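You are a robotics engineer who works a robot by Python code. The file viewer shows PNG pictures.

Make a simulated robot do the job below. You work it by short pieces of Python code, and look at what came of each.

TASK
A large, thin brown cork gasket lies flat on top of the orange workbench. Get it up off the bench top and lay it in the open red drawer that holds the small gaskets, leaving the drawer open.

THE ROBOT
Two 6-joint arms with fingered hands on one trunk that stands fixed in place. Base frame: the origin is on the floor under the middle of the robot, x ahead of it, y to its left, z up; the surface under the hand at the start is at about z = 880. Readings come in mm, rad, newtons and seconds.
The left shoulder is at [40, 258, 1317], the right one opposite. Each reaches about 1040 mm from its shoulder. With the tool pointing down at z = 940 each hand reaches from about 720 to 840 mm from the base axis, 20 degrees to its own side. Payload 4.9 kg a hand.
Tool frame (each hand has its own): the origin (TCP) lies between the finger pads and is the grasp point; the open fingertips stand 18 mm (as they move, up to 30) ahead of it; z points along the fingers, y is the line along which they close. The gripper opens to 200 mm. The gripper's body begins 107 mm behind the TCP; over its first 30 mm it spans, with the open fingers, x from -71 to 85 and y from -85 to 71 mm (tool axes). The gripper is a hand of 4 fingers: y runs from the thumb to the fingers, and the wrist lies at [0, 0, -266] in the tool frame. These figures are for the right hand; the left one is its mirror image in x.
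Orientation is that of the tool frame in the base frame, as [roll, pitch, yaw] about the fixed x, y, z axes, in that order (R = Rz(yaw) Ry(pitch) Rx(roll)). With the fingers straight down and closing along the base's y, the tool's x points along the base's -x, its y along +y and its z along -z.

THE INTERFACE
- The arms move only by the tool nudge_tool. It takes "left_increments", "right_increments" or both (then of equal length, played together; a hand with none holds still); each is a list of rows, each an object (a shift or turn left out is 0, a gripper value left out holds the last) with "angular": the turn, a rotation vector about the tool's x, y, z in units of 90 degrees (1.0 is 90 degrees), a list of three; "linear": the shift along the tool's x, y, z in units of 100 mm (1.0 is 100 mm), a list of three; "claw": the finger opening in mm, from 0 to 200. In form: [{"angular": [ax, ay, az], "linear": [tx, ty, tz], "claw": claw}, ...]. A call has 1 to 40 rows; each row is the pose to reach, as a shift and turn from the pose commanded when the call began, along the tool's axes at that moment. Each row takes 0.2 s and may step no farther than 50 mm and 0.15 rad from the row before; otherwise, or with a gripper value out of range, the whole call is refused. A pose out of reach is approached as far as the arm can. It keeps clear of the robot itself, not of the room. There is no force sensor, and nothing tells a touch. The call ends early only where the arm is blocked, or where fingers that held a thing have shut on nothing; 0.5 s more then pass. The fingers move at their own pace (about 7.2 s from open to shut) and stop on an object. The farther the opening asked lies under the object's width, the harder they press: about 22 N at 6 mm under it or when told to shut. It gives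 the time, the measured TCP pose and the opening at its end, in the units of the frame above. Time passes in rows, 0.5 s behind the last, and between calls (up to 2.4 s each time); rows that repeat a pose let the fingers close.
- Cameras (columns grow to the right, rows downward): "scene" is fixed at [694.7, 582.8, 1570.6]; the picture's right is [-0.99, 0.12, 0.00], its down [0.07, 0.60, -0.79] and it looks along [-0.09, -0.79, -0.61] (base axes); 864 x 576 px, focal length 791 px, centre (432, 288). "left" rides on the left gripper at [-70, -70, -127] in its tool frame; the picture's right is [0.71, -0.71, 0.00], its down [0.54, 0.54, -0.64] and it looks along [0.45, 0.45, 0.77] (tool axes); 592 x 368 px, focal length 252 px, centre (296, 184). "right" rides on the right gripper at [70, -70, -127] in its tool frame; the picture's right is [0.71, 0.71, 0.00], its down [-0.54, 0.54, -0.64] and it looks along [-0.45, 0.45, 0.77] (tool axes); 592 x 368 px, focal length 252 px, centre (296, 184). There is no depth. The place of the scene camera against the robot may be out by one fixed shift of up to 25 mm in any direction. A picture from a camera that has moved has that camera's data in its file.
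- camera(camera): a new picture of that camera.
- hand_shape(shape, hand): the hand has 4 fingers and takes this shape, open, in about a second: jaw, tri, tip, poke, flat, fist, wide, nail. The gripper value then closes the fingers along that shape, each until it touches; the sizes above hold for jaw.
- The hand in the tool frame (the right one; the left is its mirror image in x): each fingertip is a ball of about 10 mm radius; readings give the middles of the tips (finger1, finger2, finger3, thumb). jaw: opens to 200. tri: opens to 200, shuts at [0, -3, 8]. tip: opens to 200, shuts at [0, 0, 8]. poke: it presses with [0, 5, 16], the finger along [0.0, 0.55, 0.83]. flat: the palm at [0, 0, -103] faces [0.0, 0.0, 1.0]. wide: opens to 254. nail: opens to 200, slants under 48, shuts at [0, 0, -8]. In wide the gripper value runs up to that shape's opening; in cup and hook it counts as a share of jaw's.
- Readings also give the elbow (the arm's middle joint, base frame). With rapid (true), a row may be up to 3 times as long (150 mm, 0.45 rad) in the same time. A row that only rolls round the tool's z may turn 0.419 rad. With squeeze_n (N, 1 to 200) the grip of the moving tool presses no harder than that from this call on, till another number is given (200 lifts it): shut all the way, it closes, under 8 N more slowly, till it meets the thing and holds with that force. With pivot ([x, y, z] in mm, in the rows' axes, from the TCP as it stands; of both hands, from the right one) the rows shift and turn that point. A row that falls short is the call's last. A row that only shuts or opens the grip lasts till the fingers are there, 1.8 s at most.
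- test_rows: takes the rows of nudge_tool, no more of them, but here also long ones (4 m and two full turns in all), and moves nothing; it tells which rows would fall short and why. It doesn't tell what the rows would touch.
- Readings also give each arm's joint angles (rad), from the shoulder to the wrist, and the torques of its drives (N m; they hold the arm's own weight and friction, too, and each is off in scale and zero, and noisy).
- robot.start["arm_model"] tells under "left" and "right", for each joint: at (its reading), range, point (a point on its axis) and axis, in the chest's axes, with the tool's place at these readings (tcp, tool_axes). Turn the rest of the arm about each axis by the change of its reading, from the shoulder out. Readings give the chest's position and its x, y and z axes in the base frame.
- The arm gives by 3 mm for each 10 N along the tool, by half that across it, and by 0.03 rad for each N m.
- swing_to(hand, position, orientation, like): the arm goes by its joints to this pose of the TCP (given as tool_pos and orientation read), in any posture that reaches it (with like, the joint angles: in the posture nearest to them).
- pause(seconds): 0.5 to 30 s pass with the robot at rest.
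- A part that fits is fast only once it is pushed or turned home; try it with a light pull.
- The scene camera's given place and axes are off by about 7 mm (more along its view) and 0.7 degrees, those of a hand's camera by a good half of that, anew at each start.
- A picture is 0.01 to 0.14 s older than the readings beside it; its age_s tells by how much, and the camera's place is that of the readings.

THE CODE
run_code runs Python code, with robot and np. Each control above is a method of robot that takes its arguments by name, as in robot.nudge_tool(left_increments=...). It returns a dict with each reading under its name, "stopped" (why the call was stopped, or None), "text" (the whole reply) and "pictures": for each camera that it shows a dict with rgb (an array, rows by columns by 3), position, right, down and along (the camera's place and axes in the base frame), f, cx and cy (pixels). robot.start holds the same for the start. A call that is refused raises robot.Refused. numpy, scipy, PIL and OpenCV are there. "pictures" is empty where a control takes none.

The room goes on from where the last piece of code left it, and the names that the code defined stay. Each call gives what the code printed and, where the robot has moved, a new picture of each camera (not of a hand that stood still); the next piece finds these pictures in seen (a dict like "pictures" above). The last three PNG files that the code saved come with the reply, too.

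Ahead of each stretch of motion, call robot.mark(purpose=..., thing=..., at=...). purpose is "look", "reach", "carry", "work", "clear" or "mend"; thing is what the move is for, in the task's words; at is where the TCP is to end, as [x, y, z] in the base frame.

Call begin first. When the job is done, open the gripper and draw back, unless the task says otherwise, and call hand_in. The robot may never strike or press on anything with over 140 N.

Request:
begin()

```text
The code runs in /workdir/runs/start0.
time: 0.0
left_tool_pos: [445.2, 405.5, 1061.5]
left_orientation: [-3.141, 0.0, -3.141]
left_width: 199.9
left_shape: jaw
left_fingertips: [[-109.7, 0.0, 8.1], [0.2, 109.8, 9.0], [109.8, -0.2, 8.0], [0.3, -109.8, 7.8]]
left_joint angles: [-0.267, 2.243, 0.0, 2.135, -1.436, 1.168, -1.368]
left_joint torques: [14.73, 18.77, -0.05, -4.43, 0.1, 0.01, 0.09]
left_elbow: [132.0, 549.3, 1529.5]
right_tool_pos: [493.1, -561.0, 1062.8]
right_orientation: [-3.141, 0.0, 2.703]
right_width: 199.9
right_shape: jaw
right_fingertips: [[109.7, 0.2, 8.4], [-0.6, 108.4, 8.3], [-108.8, -0.5, 8.0], [-0.2, -109.2, 7.8]]
right_joint angles: [-0.295, 2.011, 0.0, 1.751, 2.361, -1.426, -0.548]
right_joint torques: [11.87, 23.91, -0.51, -3.56, 0.24, 0.06, -0.07]
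right_elbow: [119.0, -596.1, 1458.7]
chest position: [-0.2, 0.1, 1316.6]
chest axes: [[1.0, 0.0, 0.0], [0.0, 1.0, 0.0], [0.0, 0.0, 1.0]]
at 0 s; pictures: scene, right, left
```

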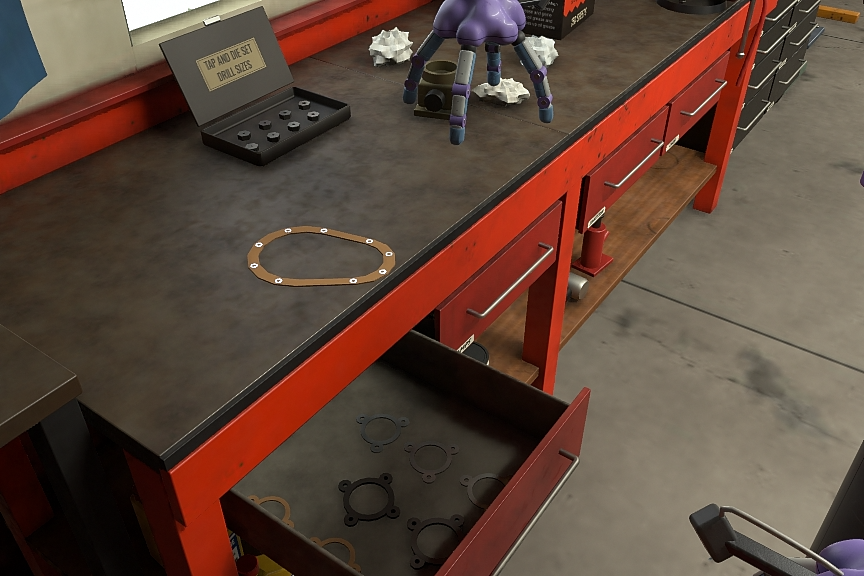

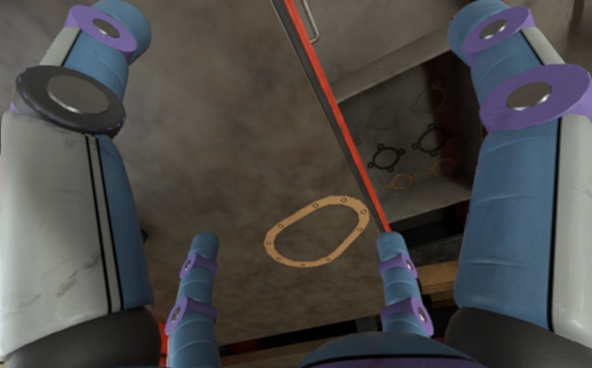

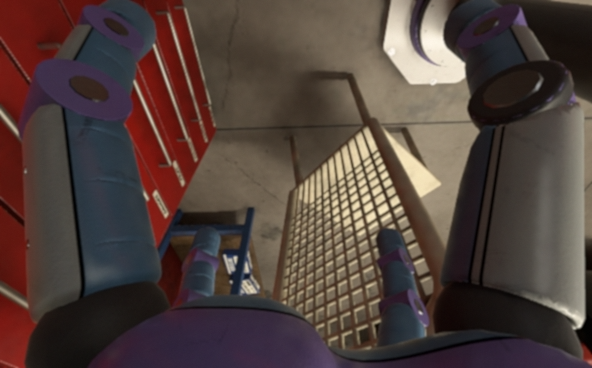

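```python
from PIL import Image
import cv2
S=robot.start
print(S.keys())
print(S['text'])
print(S['arm_model'])
for k,p in S['pictures'].items():
    print(k,{a:(b if a!='rgb' else b.shape) for a,b in p.items()})
def save(rgb,name,box=None,s=2):
    im=Image.fromarray(np.asarray(rgb).astype(np.uint8))
    if box: im=im.crop(box)
    im=im.resize((int(im.width*s),int(im.height*s)),Image.LANCZOS); im.save(name)
P=S['pictures']
save(P['scene']['rgb'],'a.png',s=2)
save(P['scene']['rgb'],'b.png',(230,190,470,340),s=6)
save(P['right']['rgb'],'c.png',(220,60,490,300),s=5)
```

```text
dict_keys(['stopped', 'text', 'time', 'left_tool_pos', 'left_orientation', 'left_width', 'left_shape', 'left_fingertips', 'left_joint angles', 'left_joint torques', 'left_elbow', 'right_tool_pos', 'right_orientation', 'right_width', 'right_shape', 'right_fingertips', 'right_joint angles', 'right_joint torques', 'right_elbow', 'chest position', 'chest axes', 'pictures', 'arm_model'])
time: 0.0
left_tool_pos: [445.2, 405.5, 1061.5]
left_orientation: [-3.141, 0.0, -3.141]
left_width: 199.9
left_shape: jaw
left_fingertips: [[-109.7, 0.0, 8.1], [0.2, 109.8, 9.0], [109.8, -0.2, 8.0], [0.3, -109.8, 7.8]]
left_joint angles: [-0.267, 2.243, 0.0, 2.135, -1.436, 1.168, -1.368]
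left_joint torques: [14.73, 18.77, -0.05, -4.43, 0.1, 0.01, 0.09]
left_elbow: [132.0, 549.3, 1529.5]
right_tool_pos: [493.1, -561.0, 1062.8]
right_orientation: [-3.141, 0.0, 2.703]
right_width: 199.9
right_shape: jaw
right_fingertips: [[109.7, 0.2, 8.4], [-0.6, 108.4, 8.3], [-108.8, -0.5, 8.0], [-0.2, -109.2, 7.8]]
right_joint angles: [-0.295, 2.011, 0.0, 1.751, 2.361, -1.426, -0.548]
right_joint torques: [11.87, 23.91, -0.51, -3.56, 0.24, 0.06, -0.07]
right_elbow: [119.0, -596.1, 1458.7]
chest position: [-0.2, 0.1, 1316.6]
chest axes: [[1.0, 0.0, 0.0], [0.0, 1.0, 0.0], [0.0, 0.0, 1.0]]
{'left': {'at': [-0.26773, 2.24327, 0.0, 2.13367, -1.43728, 1.16763, -1.36904], 'range': [[-1.15192, 2.96706], [-0.40143, 2.56563], [0.0, 0.0], [0.03491, 2.51327], [-2.86234, 2.86234], [-2.86234, 2.86234], [-3.00197, 3.00197]], 'point': [[40.0, 181.6, 0.0], [40.0, 258.1, 0.0], [58.4, 345.7, 67.3], [133.1, 550.0, 215.5], [247.1, 518.5, 158.3], [444.0, 405.6, 11.0], [444.0, 405.6, -44.0]], 'axis': [[0.0, -1.0, 0.0], [0.9644, 0.0, -0.2645], [0.0, 0.0, 0.0], [-0.2069, 0.623, -0.7544], [-0.7276, 0.4175, 0.5443], [0.1735, 0.8484, 0.5001], [0.0, 0.0001, 1.0]], 'slides': [False, False, False, False, False, False, False], 'tcp': [444.0, 405.6, -254.7], 'tool_axes': [[-1.0, 0.0, 0.0], [0.0, 1.0, -0.0001], [0.0, -0.0001, -1.0]]}, 'right': {'at': [-0.29531, 2.01027, 0.0, 1.75004, 2.36161, -1.42524, -0.54856], 'range': [[-1.15192, 2.96706], [-0.40143, 2.56563], [0.0, 0.0], [0.03491, 2.51327], [-2.86234, 2.86234], [-2.86234, 2.86234], [-3.00197, 3.00197]], 'point': [[40.0, -181.7, 0.0], [40.0, -258.1, 0.0], [53.9, -359.4, 45.6], [117.6, -595.8, 142.4], [244.2, -604.5, 108.1], [492.9, -560.8, 11.0], [492.9, -560.8, -44.0]], 'axis': [[0.0, -1.0, 0.0], [-0.9567, 0.0, 0.291], [0.0, 0.0, 0.0], [0.2634, 0.4255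, 0.8658], [0.9193, 0.1613, -0.3589], [0.4757, -0.7235, -0.5002], [0.0, 0.0, -1.0]], 'slides': [False, False, False, False, False, False, False], 'tcp': [492.9, -560.8, -254.7], 'tool_axes': [[-0.9045, 0.4266, 0.0], [0.4266, 0.9045, 0.0], [0.0, 0.0, -1.0]]}}
scene {'position': array([ 694.7,  582.8, 1570.6]), 'right': array([-0.993 ,  0.1185,  0.    ]), 'down': array([ 0.072 ,  0.6035, -0.7941]), 'along': array([-0.0941, -0.7885, -0.6078]), 'f': 791.3, 'cx': 432.0, 'cy': 288.0, 'age_s': 0.046, 'rgb': (576, 864, 3)}
right {'position': array([ 400.2, -594.4, 1189.6]), 'right': array([-0.3377,  0.9413, -0.    ]), 'down': array([0.7205, 0.2585, 0.6434]), 'along': array([ 0.6055,  0.2173, -0.7656]), 'f': 251.6, 'cx': 296.0, 'cy': 184.0, 'age_s': 0.032, 'rgb': (368, 592, 3)}
left {'position': array([ 514.1,  336.8, 1189.7]), 'right': array([-0.7076, -0.7066, -0.0013]), 'down': array([-0.5413,  0.5409,  0.6438]), 'along': array([-0.4542,  0.4562, -0.7653]), 'f': 251.6, 'cx': 296.0, 'cy': 184.0, 'age_s': 0.037, 'rgb': (368, 592, 3)}
at 0 s; pictures: a.png, b.png, c.png
```

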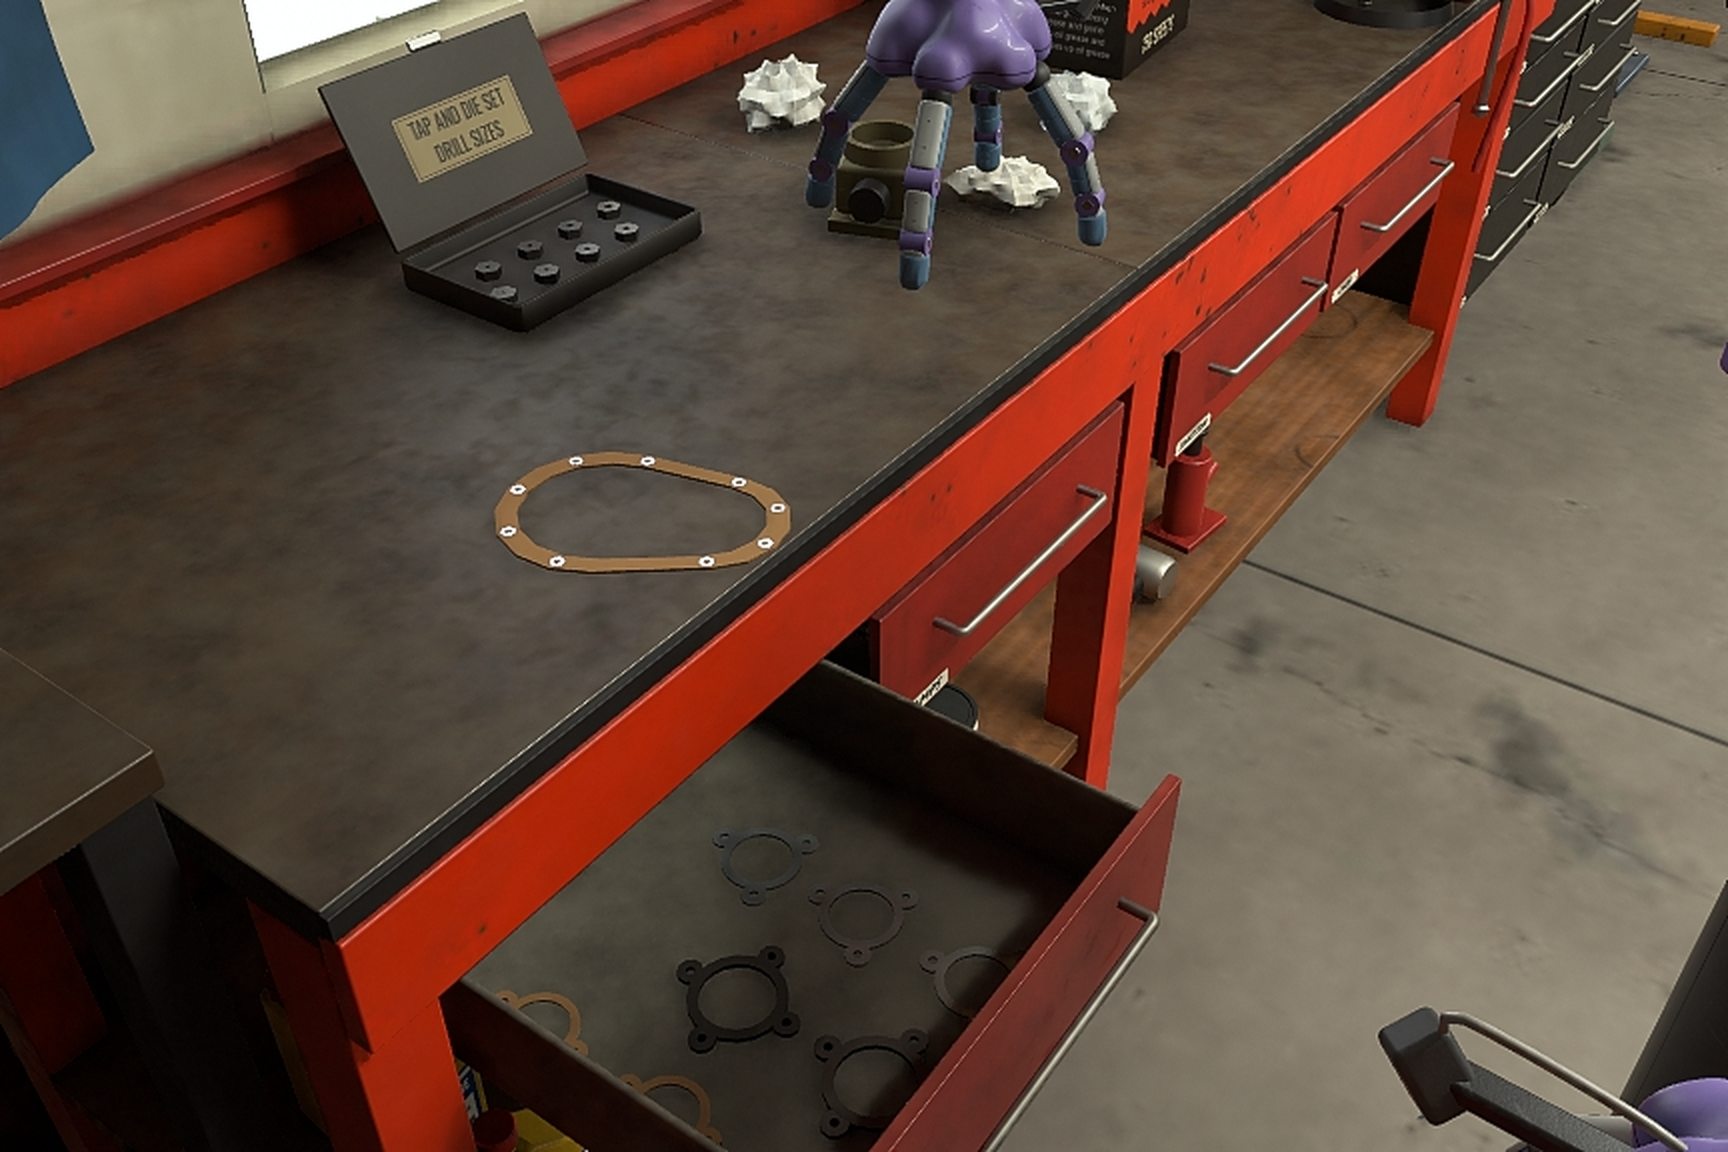

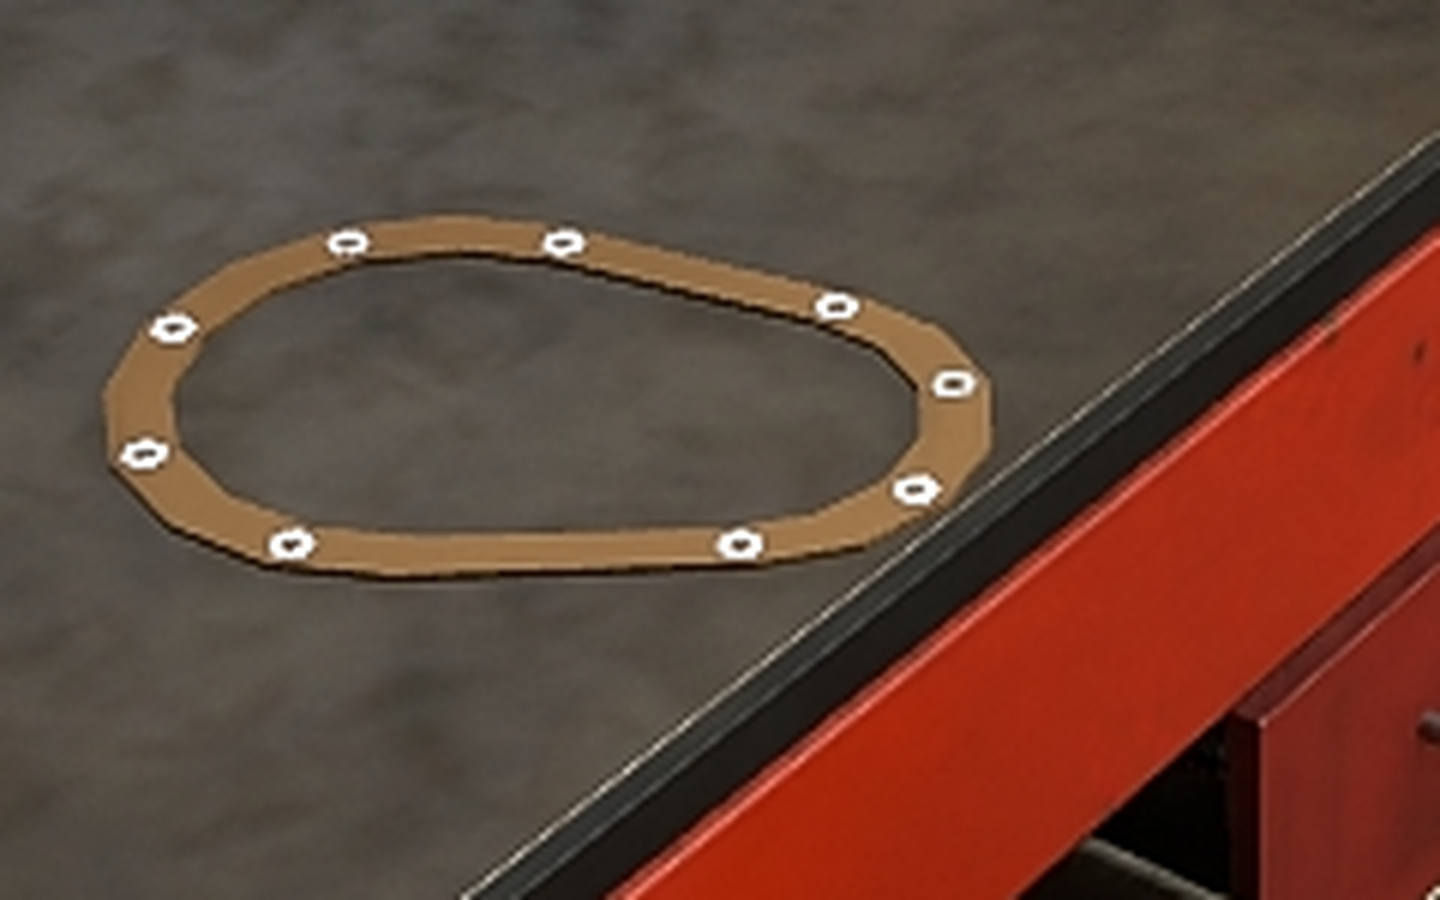

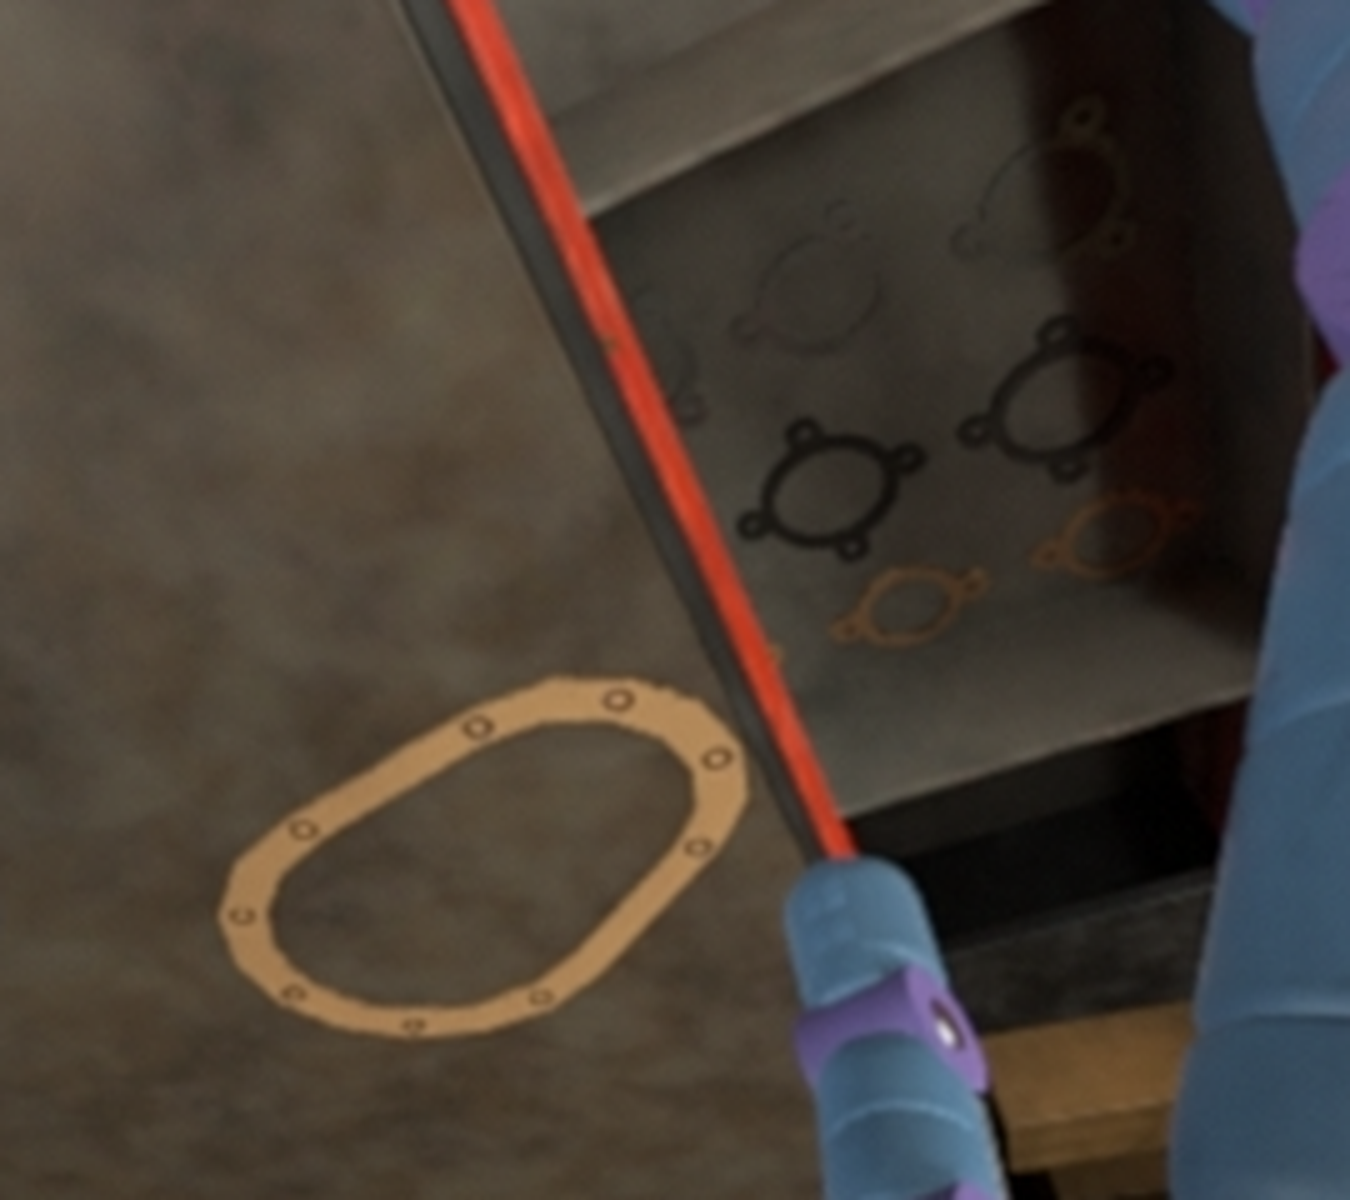

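```python
np.set_printoptions(precision=1,suppress=True)
def ray(p,uv):
    d=np.array(p['along'])+np.array(p['right'])*(uv[0]-p['cx'])/p['f']+np.array(p['down'])*(uv[1]-p['cy'])/p['f']
    return np.array(p['position'],float),d/np.linalg.norm(d)
def onz(p,uv,z):
    o,d=ray(p,uv); return o+d*(z-o[2])/d[2]
def proj(p,X):
    v=np.array(X,float)-p['position']; z=v@p['along']
    return np.array([p['cx']+p['f']*(v@p['right'])/z,p['cy']+p['f']*(v@p['down'])/z])
def tri(*obs):
    A=np.zeros((3,3));b=np.zeros(3);R=[]
    for p,uv in obs:
        o,d=ray(p,uv);M=np.eye(3)-np.outer(d,d);A+=M;b+=M@o;R.append((o,M))
    X=np.linalg.solve(A,b)
    return X,[np.linalg.norm(M@(X-o)) for o,M in R]
es=np.array([(836,306),(952,383),(916,489),(740,544),(291,544),(145,453),(173,327),(348,242),(564,242)])/6+[230,190]
er=np.array([(478,727),(619,699),(716,758),(698,847),(541,997),(414,1024),(293,993),(242,915),(303,830)])/5+[220,60]
P0=S['pictures']
for a,b in zip(es,er):
    X,e=tri((P0['scene'],a),(P0['right'],b))
    print(X,np.array(e),onz(P0['scene'],a,883),onz(P0['right'],b,883))
print('small gaskets')
for a,b in [((738/2,998/2),(220+830/5,60+490/5)),((861/2,917/2),(220+818/5,60+293/5)),((872/2,1082/2),(220+1063/5,60+402/5))]:
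    print(tri((P0['scene'],a),(P0['right'],b)))
print('edge')
for uv in [(320/2,912/2),(1130/2,270/2),(230+465/6,190+897/6),(230+1435/6,190+135/6)]: print(onz(P0['scene'],uv,880))
for uv in [(220+395/5,60),(220+740/5,60+715/5)]: print(onz(P0['right'],uv,880))
from scipy.spatial.transform import Rotation as Rot
Rr=Rot.from_euler('xyz',S['right_orientation']).as_matrix()
for t in S['right_fingertips']:
    X=np.array(S['right_tool_pos'])+Rr@t
    print(X,proj(P0['scene'],X),proj(P0['right'],X))
save(P0['scene']['rgb'],'a.png',(380,0,580,160),s=6)
save(P0['right']['rgb'],'c.png',s=3)
```

```text
[ 674.7 -456.   876.7] [6. 6.] [ 670.5 -439.7  883. ] [ 676.4 -459.6  883. ]
[ 647.  -415.9  876.7] [5.3 5.3] [ 643.3 -401.6  883. ] [ 648.2 -420.1  883. ]
[ 660.  -370.9  877.4] [6. 6.] [ 655.5 -357.4  883. ] [ 662.4 -375.1  883. ]
[ 704.2 -353.6  877.8] [6.3 6.3] [ 699.2 -340.1  883. ] [ 707.1 -357.5  883. ]
[ 813.1 -368.8  877.7] [7.1 7.1] [ 806.8 -352.9  883. ] [ 816.8 -372.1  883. ]
[ 850.6 -412.6  877.5] [7.2 7.2] [ 843.9 -395.1  883. ] [ 854.2 -415.7  883. ]
[ 846.5 -469.3  877.2] [7.1 7.1] [ 840.  -450.3  883. ] [ 849.6 -472.3  883. ]
[ 802.2 -504.3  877.1] [6.9 6.9] [ 796.4 -485.   883. ] [ 804.9 -507.3  883. ]
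[ 745.2 -496.8  877.1] [6.8 6.8] [ 739.9 -478.3  883. ] [ 747.9 -499.9  883. ]
small gaskets
(array([ 703.3, -199.2,  567. ]), [np.float64(3.7803789980682496), np.float64(3.78037899806802)])
(array([ 598.8, -272. ,  561.7]), [np.float64(3.7512884301714253), np.float64(3.751288430171319)])
(array([ 608.4, -109.9,  568.5]), [np.float64(2.3353818106326076), np.float64(2.3353818106324504)])
edge
[928.2 -40.8 880. ]
[ 276.7 -763.1  880. ]
[ 764.7 -221.3  880. ]
[ 503.1 -508.2  880. ]
[ 470.7 -565.5  880. ]
[ 643.4 -375.8  880. ]
[ 393.9 -514.2 1054.4] [542.6 108.5] [462.7  31.8]
[ 539.7 -463.1 1054.4] [452.6 128.4] [384.9 239.2]
[ 591.4 -607.7 1054.8] [407.9  89.7] [206.3 239.4]
[ 446.9 -660.  1055.1] [491.4  72.6] [129.4  33.8]
at 0 s; pictures: a.png, c.png
```

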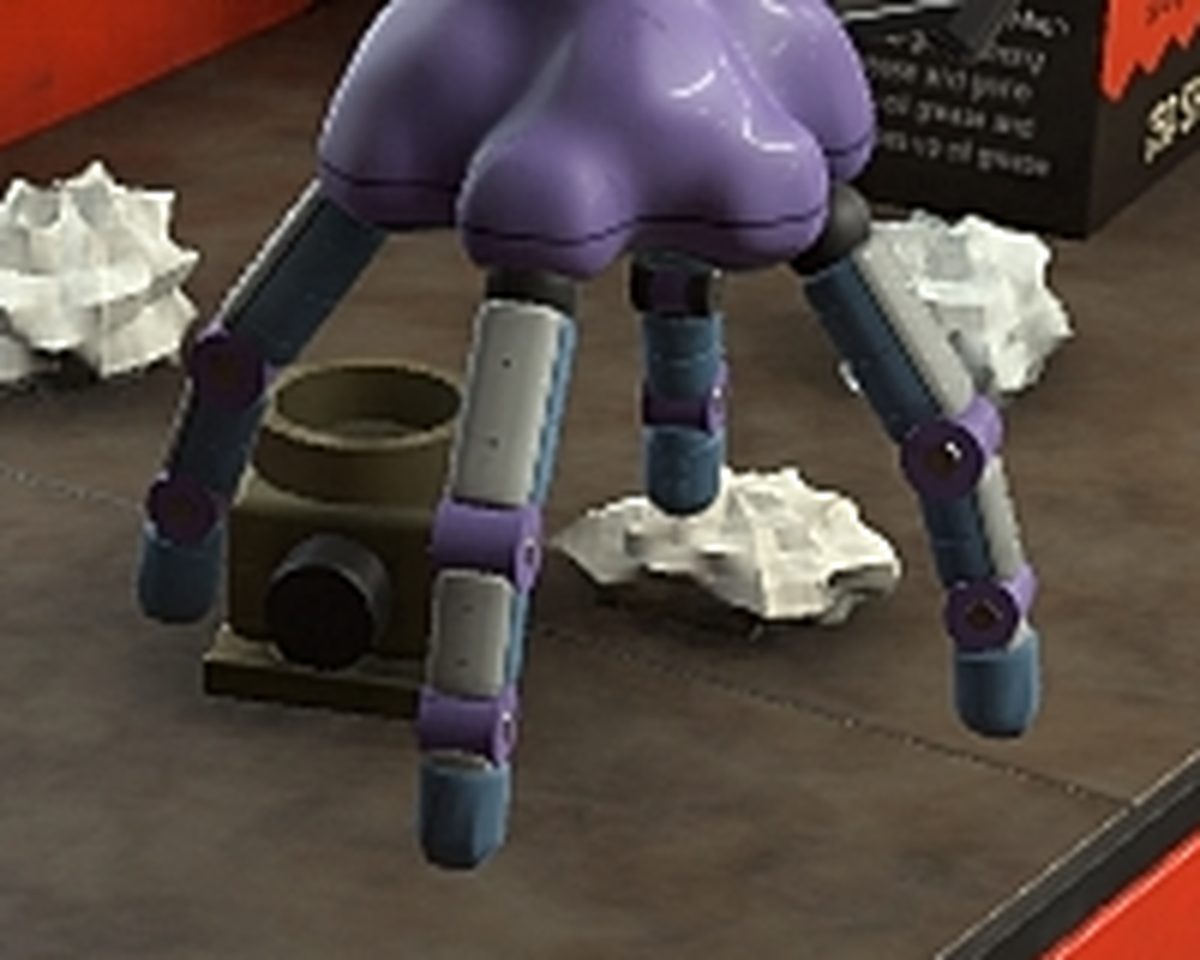

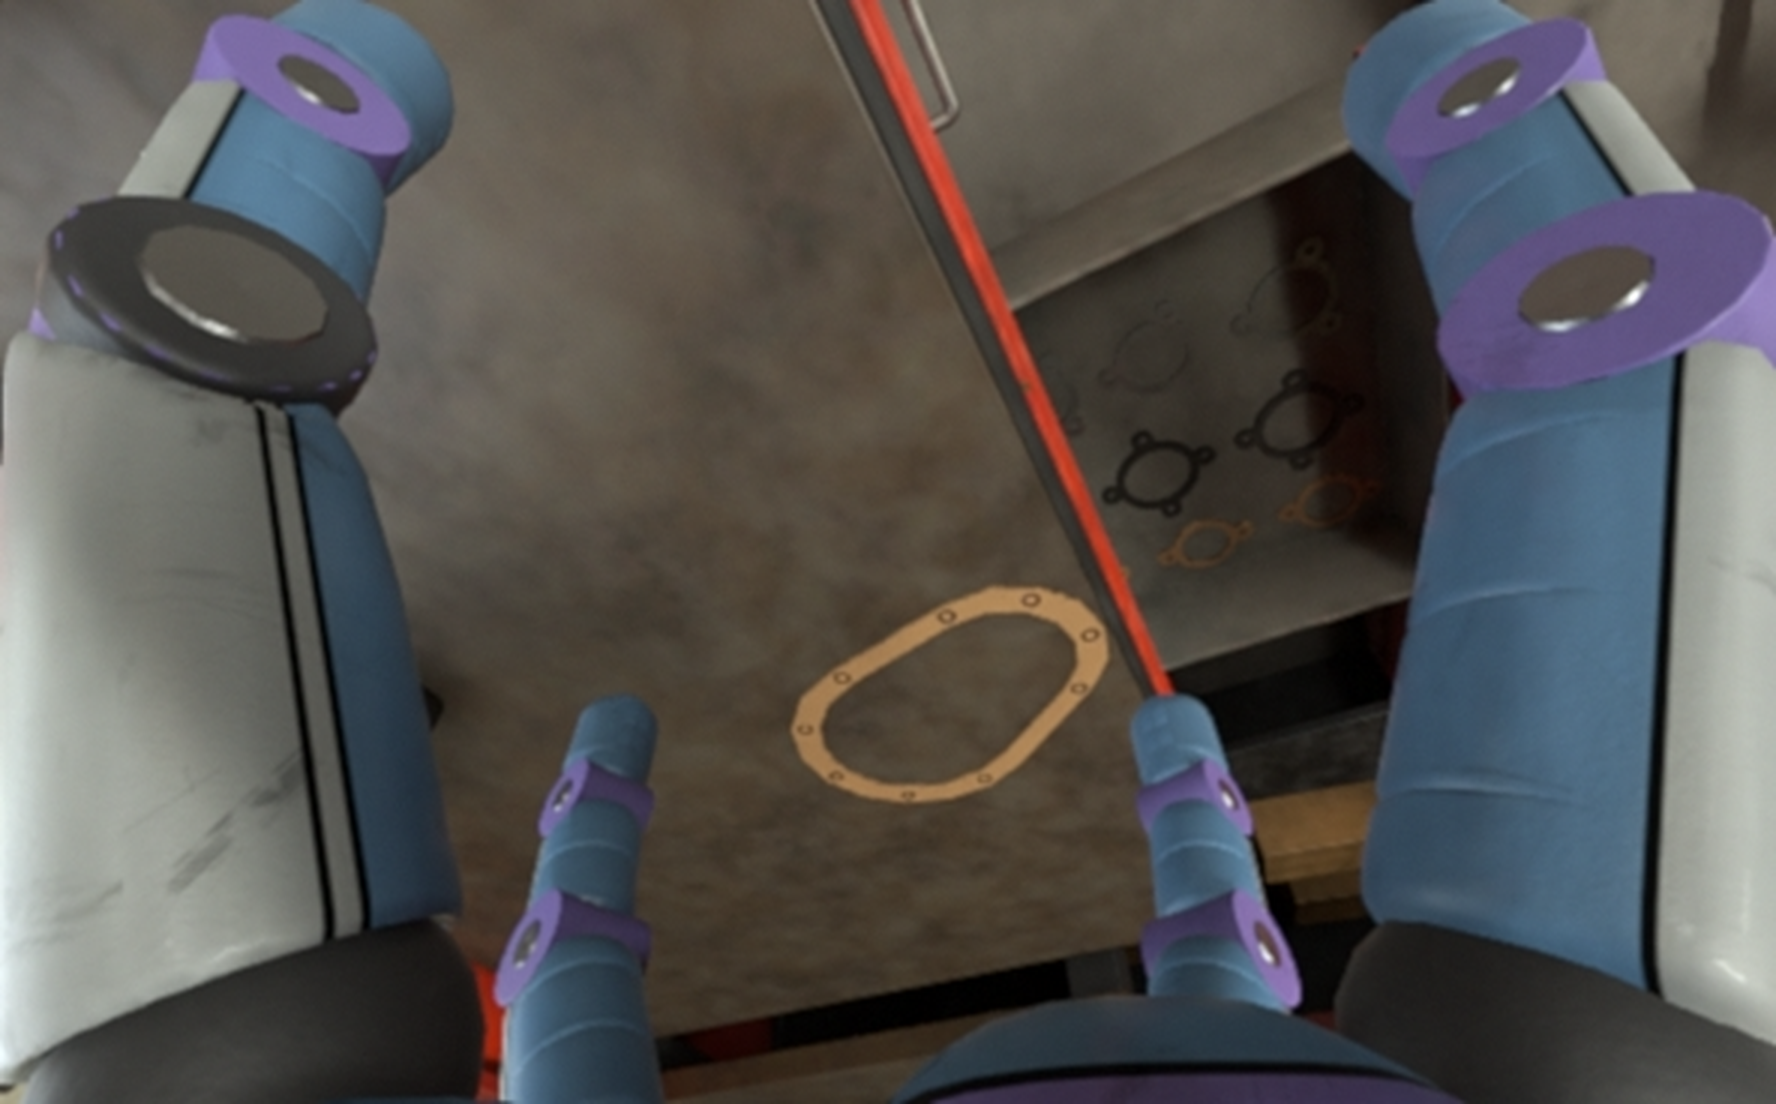

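```python
from scipy.optimize import least_squares
def adj(p,dt,dr):
    R=Rot.from_rotvec(dr).as_matrix(); q=dict(p)
    q['position']=np.array(p['position'])+dt
    for k in('right','down','along'): q[k]=R@np.array(p[k])
    return q
tipsW=[np.array(S['right_tool_pos'])+Rr@t for t in S['right_fingertips']]
tips_s=np.array([(995,695),(462,825),(177,582),(683,477)])/6+[380,0]
def res(x):
    sc=adj(P0['scene'],x[0:3],x[3:6]); rc=adj(P0['right'],x[6:9],x[9:12]); z=x[12]
    r=[x[0:3]/13,x[3:6]/0.008,x[6:9]/2.5,x[9:12]/0.004,[(z-883)/4]]
    for X,uv in zip(tipsW,tips_s): r.append((proj(sc,X)-uv)/1.0)
    for a,b in zip(es,er): r.append((proj(rc,onz(sc,a,z))-b)/0.4)
    for a,b in [((738/2,998/2),(220+830/5,60+490/5)),((861/2,917/2),(220+818/5,60+293/5)),((872/2,1082/2),(220+1063/5,60+402/5))]:
        r.append((proj(rc,onz(sc,a,x[13]))-b)/0.6)
    return np.concatenate(r)
x0=np.zeros(14);x0[12]=883;x0[13]=565
o=least_squares(res,x0,x_scale=[1]*3+[.001]*3+[1]*3+[.001]*3+[1,1]);x=o.x
print(x[:3],np.degrees(x[3:6]),x[6:9],np.degrees(x[9:12]),x[12:],o.cost)
SC=adj(P0['scene'],x[0:3],x[3:6]); RC=adj(P0['right'],x[6:9],x[9:12]); xcal=x.copy()
zb=x[12]-3
A=onz(SC,(160,456),zb);B=onz(SC,(565,135),zb)
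u=(A-B)/np.linalg.norm(A-B); n=np.array([-u[1],u[0],0]); print(A,B,u*100,n*100,np.degrees(np.arctan2(u[1],u[0])))
def bn(X): return np.array([(X-A)@u,(X-A)@n,X[2]])
for z in (640,660,680,700,720):
    print(z,'R wall',[bn(onz(SC,np.array(q)/2,z))[:2] for q in[(822,660),(1140,808)]],[bn(onz(RC,np.array(q)/3,z))[:2] for q in[(1013,310),(1345,152)]])
    print(z,'L wall',[bn(onz(SC,np.array(q)/2,z))[:2] for q in[(462,975),(720,1150)]],[bn(onz(RC,np.array(q)/3,z))[:2] for q in[(1167,672),(1410,597)]])
def top(p,z,x0,x1,y0,y1,s,name=None,grid=50):
    xs=np.arange(x0,x1,1/s);ys=np.arange(y1,y0,-1/s)
    XX,YY=np.meshgrid(xs,ys);V=np.stack([XX,YY,np.full_like(XX,z)],-1)-p['position']
    zz=V@p['along'];U=p['cx']+p['f']*(V@p['right'])/zz-.5;W=p['cy']+p['f']*(V@p['down'])/zz-.5
    im=cv2.remap(np.asarray(p['rgb']).astype(np.uint8),U.astype(np.float32),W.astype(np.float32),cv2.INTER_CUBIC)
    if name:
        g=im.copy()
        for gx in range(int(np.ceil(x0/grid)*grid),int(x1),grid):
            c=int((gx-x0)*s);cv2.line(g,(c,0),(c,g.shape[0]),(0,200,200),1);cv2.putText(g,str(gx),(c+2,12),0,.4,(255,255,0))
        for gy in range(int(np.ceil(y0/grid)*grid),int(y1),grid):
            c=int((y1-gy)*s);cv2.line(g,(0,c),(g.shape[1],c),(0,200,200),1);cv2.putText(g,str(gy),(2,c-2),0,.4,(255,255,0))
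        Image.fromarray(g).save(name)
    return im
top(SC,x[12],600,900,-560,-300,4,'a.png');top(RC,x[12],600,900,-560,-300,4,'b.png');top(SC,x[13],300,1000,-600,100,1.5,'c.png');
```

```text
[ 5.6 -7.8 12.9] [ 0.1 -0.2 -0.2] [ 0.6  0.9 -3.5] [-0.2 -0.2 -0. ] [883.6 571.4] 11.216403515164549
[938.  -58.8 880.6] [ 275.2 -785.6  880.6] [67.4 73.9  0. ] [-73.9  67.4   0. ] 47.63521922972494
640 R wall [array([-566.1,  -68.6]), array([-567. ,  255.9])] [array([-516.4,   11.6]), array([-514.5,  242.7])]
640 L wall [array([-126.7,  -72.9]), array([-125.5,  174.2])] [array([-59. ,   8.1]), array([-59.2, 250.1])]
660 R wall [array([-547.6,  -54.4]), array([-548.4,  263.3])] [array([-525.2,   12.5]), array([-523.3,  235.1])]
660 L wall [array([-117.5,  -58.5]), array([-116.3,  183.3])] [array([-84.5,   9.1]), array([-84.7, 242.3])]
680 R wall [array([-529. ,  -40.2]), array([-529.9,  270.6])] [array([-534. ,   13.4]), array([-532.2,  227.6])]
680 L wall [array([-108.3,  -44.2]), array([-107.1,  192.4])] [array([-110.1,   10.2]), array([-110.3,  234.4])]
700 R wall [array([-510.5,  -26. ]), array([-511.3,  278. ])] [array([-542.8,   14.3]), array([-541.1,  220. ])]
700 L wall [array([-99.1, -29.9]), array([-97.9, 201.5])] [array([-135.7,   11.2]), array([-135.9,  226.6])]
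720 R wall [array([-492. ,  -11.7]), array([-492.8,  285.4])] [array([-551.6,   15.2]), array([-550. ,  212.5])]
720 L wall [array([-89.9, -15.6]), array([-88.7, 210.6])] [array([-161.2,   12.2]), array([-161.4,  218.8])]
at 0 s; pictures: a.png, b.png, c.png
```

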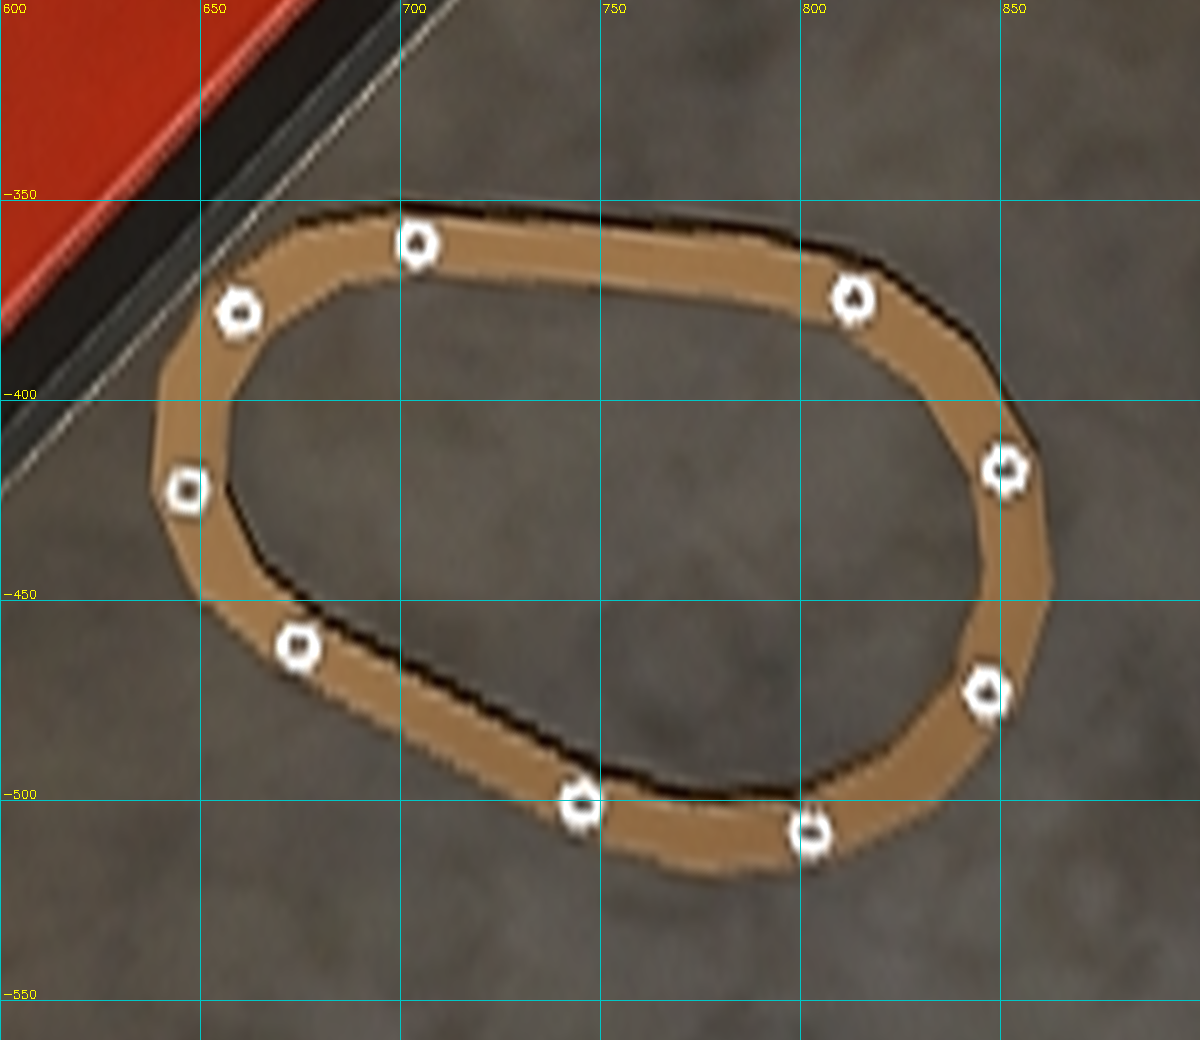

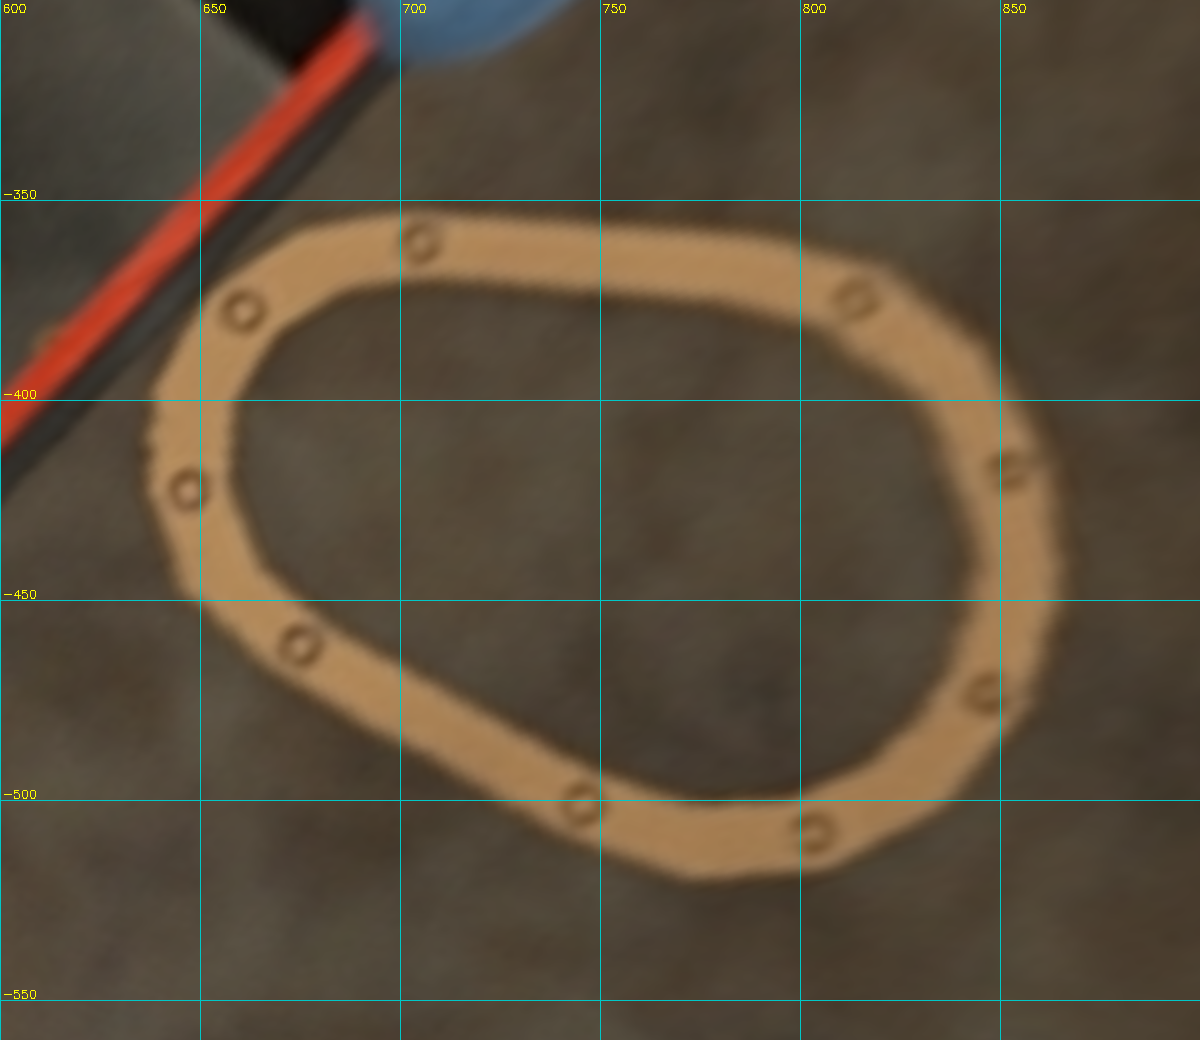

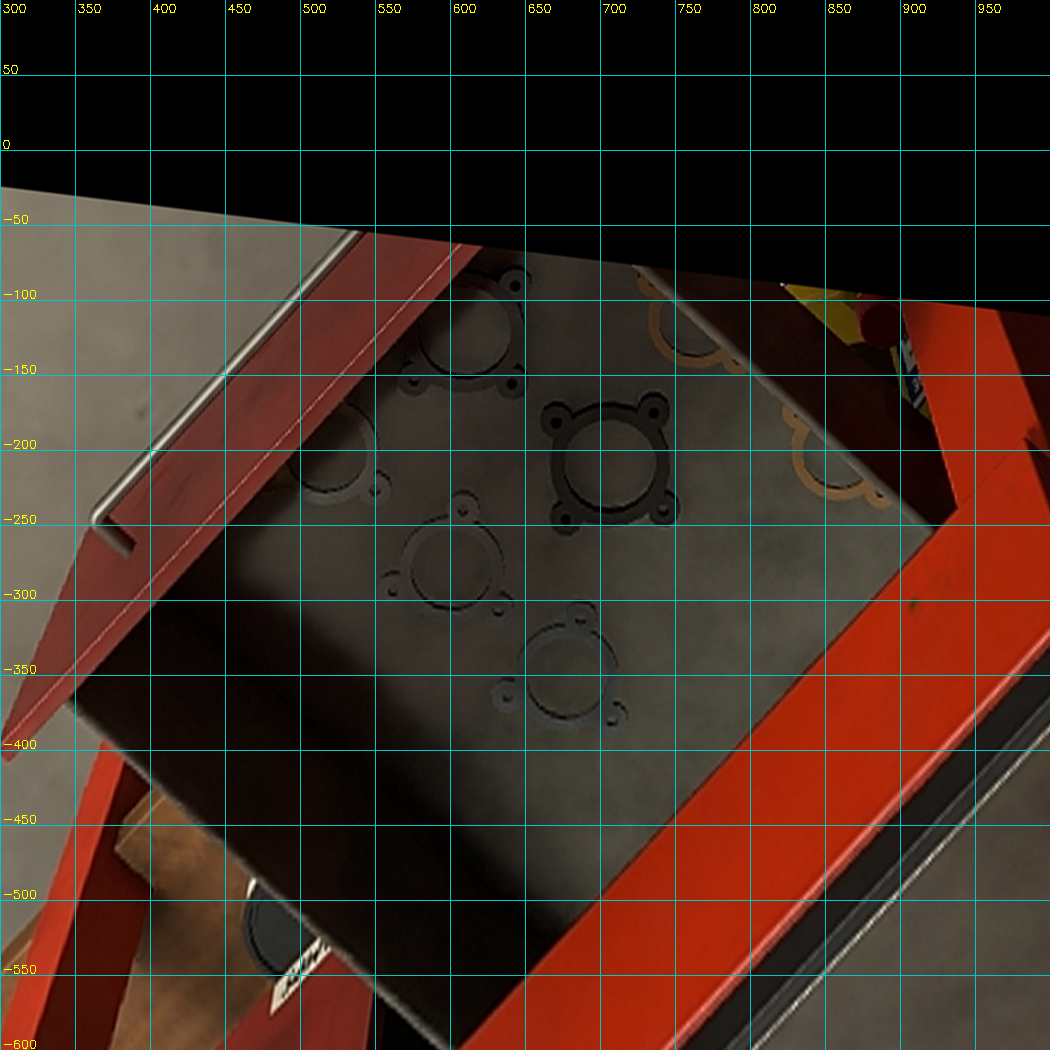

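```python
def Rdown(yaw): return Rot.from_euler('xyz',[np.pi,0,np.radians(yaw)])
cmd={'p':np.array([492.9,-560.8,1062.0]),'R':Rdown(np.degrees(2.7015))}
def rows_of(poses):
    out=[]
    for q in poses:
        p,R=q[0],q[1]
        r={'linear':[float(v) for v in cmd['R'].inv().apply(np.array(p,float)-cmd['p'])/100],'angular':[float(v) for v in (cmd['R'].inv()*R).as_rotvec()/(np.pi/2)]}
        if len(q)>2 and q[2] is not None: r['claw']=float(q[2])
        out.append(r)
    return out
def show(r):
    print('stopped',r['stopped'],'t',r['time']);print('cmd',cmd['p'],np.round(cmd['R'].as_euler('xyz'),3).tolist())
    for k in('tool_pos','orientation','width','fingertips','joint angles','joint torques','elbow'): print(k,r['right_'+k])
def go(poses,**kw):
    r=robot.nudge_tool(right_increments=rows_of(poses),**kw)
    cmd['p']=np.array(poses[-1][0],float);cmd['R']=poses[-1][1]
    show(r)
    if r['stopped']: print(r['text'])
    return r
def W(uu,nn,z): X=A+u*uu+n*nn; return np.array([X[0],X[1],z])
# centre of mass from the top view
im=top(SC,x[12],600,900,-560,-300,4).astype(int)
m=((im[...,0]>125)&(im[...,1]>85)&(im[...,0]-im[...,2]>45)&(im[...,0]-im[...,1]<70))|(im.min(-1)>150)
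m=cv2.morphologyEx(m.astype(np.uint8),cv2.MORPH_CLOSE,np.ones((15,15)));m=cv2.morphologyEx(m,cv2.MORPH_OPEN,np.ones((13,13)))
nl,lab,st,ce=cv2.connectedComponentsWithStats(m);i=1+np.argmax(st[1:,4]);print('com',600+ce[i,0]/4,-300-ce[i,1]/4,st[i,4]/16)
for gx in (720,740,760,780):
    c=np.where(lab[:400,(gx-600)*4]==i)[0];print(gx,-300-c.min()/4,-300-c.max()/4)
for z in (690,700,710,720): print(z,[bn(onz(SC,np.array(q)/2,z)) for q in[(1169,775),(872,1150)]])
print(W(-320,175,575))
t=robot.test_rows(right_increments=rows_of([([758,-366,930],Rdown(176)),([758,-366,880],Rdown(176)),([758,-366,960],Rdown(176)),(W(-320,190,960),Rdown(232)),(W(-320,185,570),Rdown(232))]))
print(t['text'])
```

```text
com 752.858268991464 -428.7305409811013 8588.5625
720 -355.25 -369.0
740 -356.25 -370.0
760 -358.0 -372.25
780 -358.75 -373.75
690 [array([-566.3,  276.3,  690. ]), array([-157.8,  275. ,  690. ])]
700 [array([-556.5,  279.9,  700. ]), array([-152.6,  278.7,  700. ])]
710 [array([-546.7,  283.6,  710. ]), array([-147.4,  282.4,  710. ])]
720 [array([-536.9,  287.2,  720. ]), array([-142.1,  286. ,  720. ])]
[ 593.1 -177.3  575. ]
right hand would fall short: row 1, 2, 3, 4, 5 (row 1: joint 2, 4 at its end (1 is at the shoulder); short by 220.0 mm and 0.227 rad; another posture of the arm reaches the last pose)
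right fingertips at the last pose, as now bent (base frame): [[519.0, -256.0, 562.0], [500.0, -103.0, 562.0], [653.0, -85.0, 562.0], [673.0, -238.0, 562.0]]
at 0 s; pictures: scene
```

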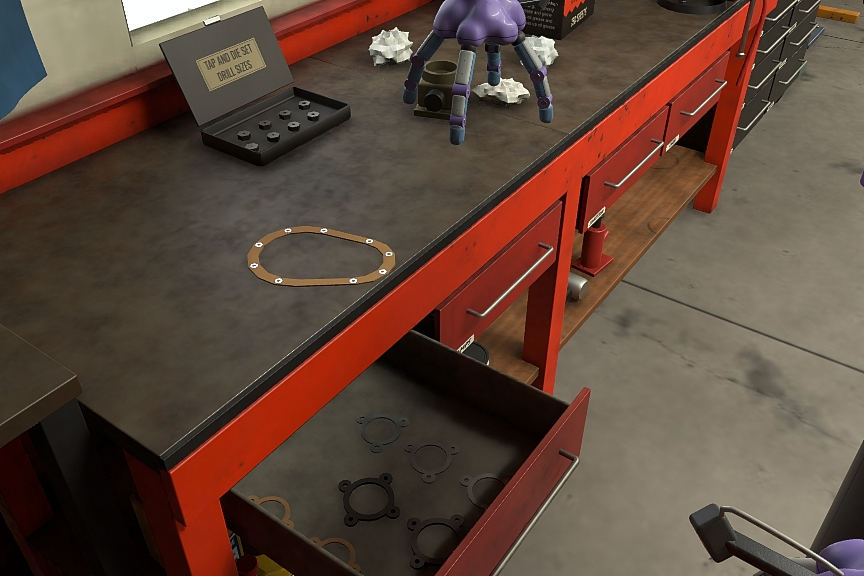

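```python
CH=np.array([0,0,1316.6])
def fk(q,side='right',pts=False):
    M=S['arm_model'][side];R=np.eye(3);t=np.zeros(3);PP=[]
    for i in range(7):
        a=np.array(M['axis'][i]);p=np.array(M['point'][i]);PP.append(R@p+t+CH)
        if np.linalg.norm(a)<.5: continue
        Ri=Rot.from_rotvec(a/np.linalg.norm(a)*(q[i]-M['at'][i])).as_matrix()
        t=t+R@(p-Ri@p);R=R@Ri
    X=R@np.array(M['tcp'])+t+CH;T=R@np.array(M['tool_axes']).T
    return (X,T,np.array(PP)) if pts else (X,T)
idx=[0,1,3,4,5,6]
def ik(p,R,q0,side='right'):
    M=S['arm_model'][side];rg=np.array(M['range'])[idx];Rm=R.as_matrix()
    def full(v): q=np.zeros(7);q[idx]=v;return q
    def f(v):
        X,T=fk(full(v),side);return np.concatenate([X-p,300*Rot.from_matrix(T@Rm.T).as_rotvec()])
    o=least_squares(f,np.clip(np.array(q0)[idx],rg[:,0]+1e-4,rg[:,1]-1e-4),bounds=(rg[:,0],rg[:,1]),max_nfev=60)
    return full(o.x),np.linalg.norm(o.fun)
def allik(p,R,side='right',N=30):
    rg=np.array(S['arm_model'][side]['range']);rs=np.random.RandomState(0);out=[]
    for k in range(N):
        q,e=ik(np.array(p,float),R,rs.uniform(rg[:,0],rg[:,1]),side)
        if e<.5 and not any(np.abs(q-w).max()<.05 for w in out): out.append(q)
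    return out
np.set_printoptions(precision=2,suppress=True,linewidth=150)
for nm,p,R in[('start',cmd['p'],cmd['R']),('grasp',[758,-366,882],Rdown(176)),('above',[758,-366,950],Rdown(176)),('far band',[725,-490,882],Rdown(153)),('over drawer',W(-320,185,950),Rdown(232)),('drawer',W(-320,185,575),Rdown(232))]:
    print(nm)
    for q in allik(p,R): print('  ',q,'elbow',fk(q,pts=True)[2][3])
```

```text
start
   [-0.3   2.01  0.    1.75 -1.6   1.43  1.78] elbow [ 117.56 -595.81 1459.  ]
   [ 0.34  1.13  0.    1.75  2.29 -2.63  0.13] elbow [ 124.43 -595.83 1178.22]
   [-0.3   2.01  0.    1.75  2.36 -1.43 -0.55] elbow [ 117.57 -595.8  1459.02]
grasp
   [0.97 0.16 0.   0.71 2.53 2.08 0.82] elbow [ 362.19 -316.02 1134.44]
   [ 0.97  0.16  0.    0.71  0.79 -2.08 -0.91] elbow [ 362.18 -316.07 1134.44]
above
   [1.   0.16 0.   0.82 2.38 2.31 0.68] elbow [ 367.89 -318.42 1145.75]
   [ 1.    0.16  0.    0.82  0.94 -2.31 -0.77] elbow [ 367.88 -318.46 1145.75]
far band
   [0.93 0.34 0.   0.74 2.64 2.09 1.08] elbow [ 340.58 -383.7  1131.61]
   [ 0.93  0.34  0.    0.74  0.92 -2.09 -0.64] elbow [ 340.56 -383.74 1131.62]
over drawer
drawer
   [ 0.41 -0.13  0.    0.85  2.58  1.51  0.32] elbow [ 217.67 -208.65  990.52]
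   [ 0.41 -0.13  0.    0.85  0.31 -1.51 -1.95] elbow [ 217.67 -208.7   990.51]
at 0 s; pictures: none, as the robot has not moved
```

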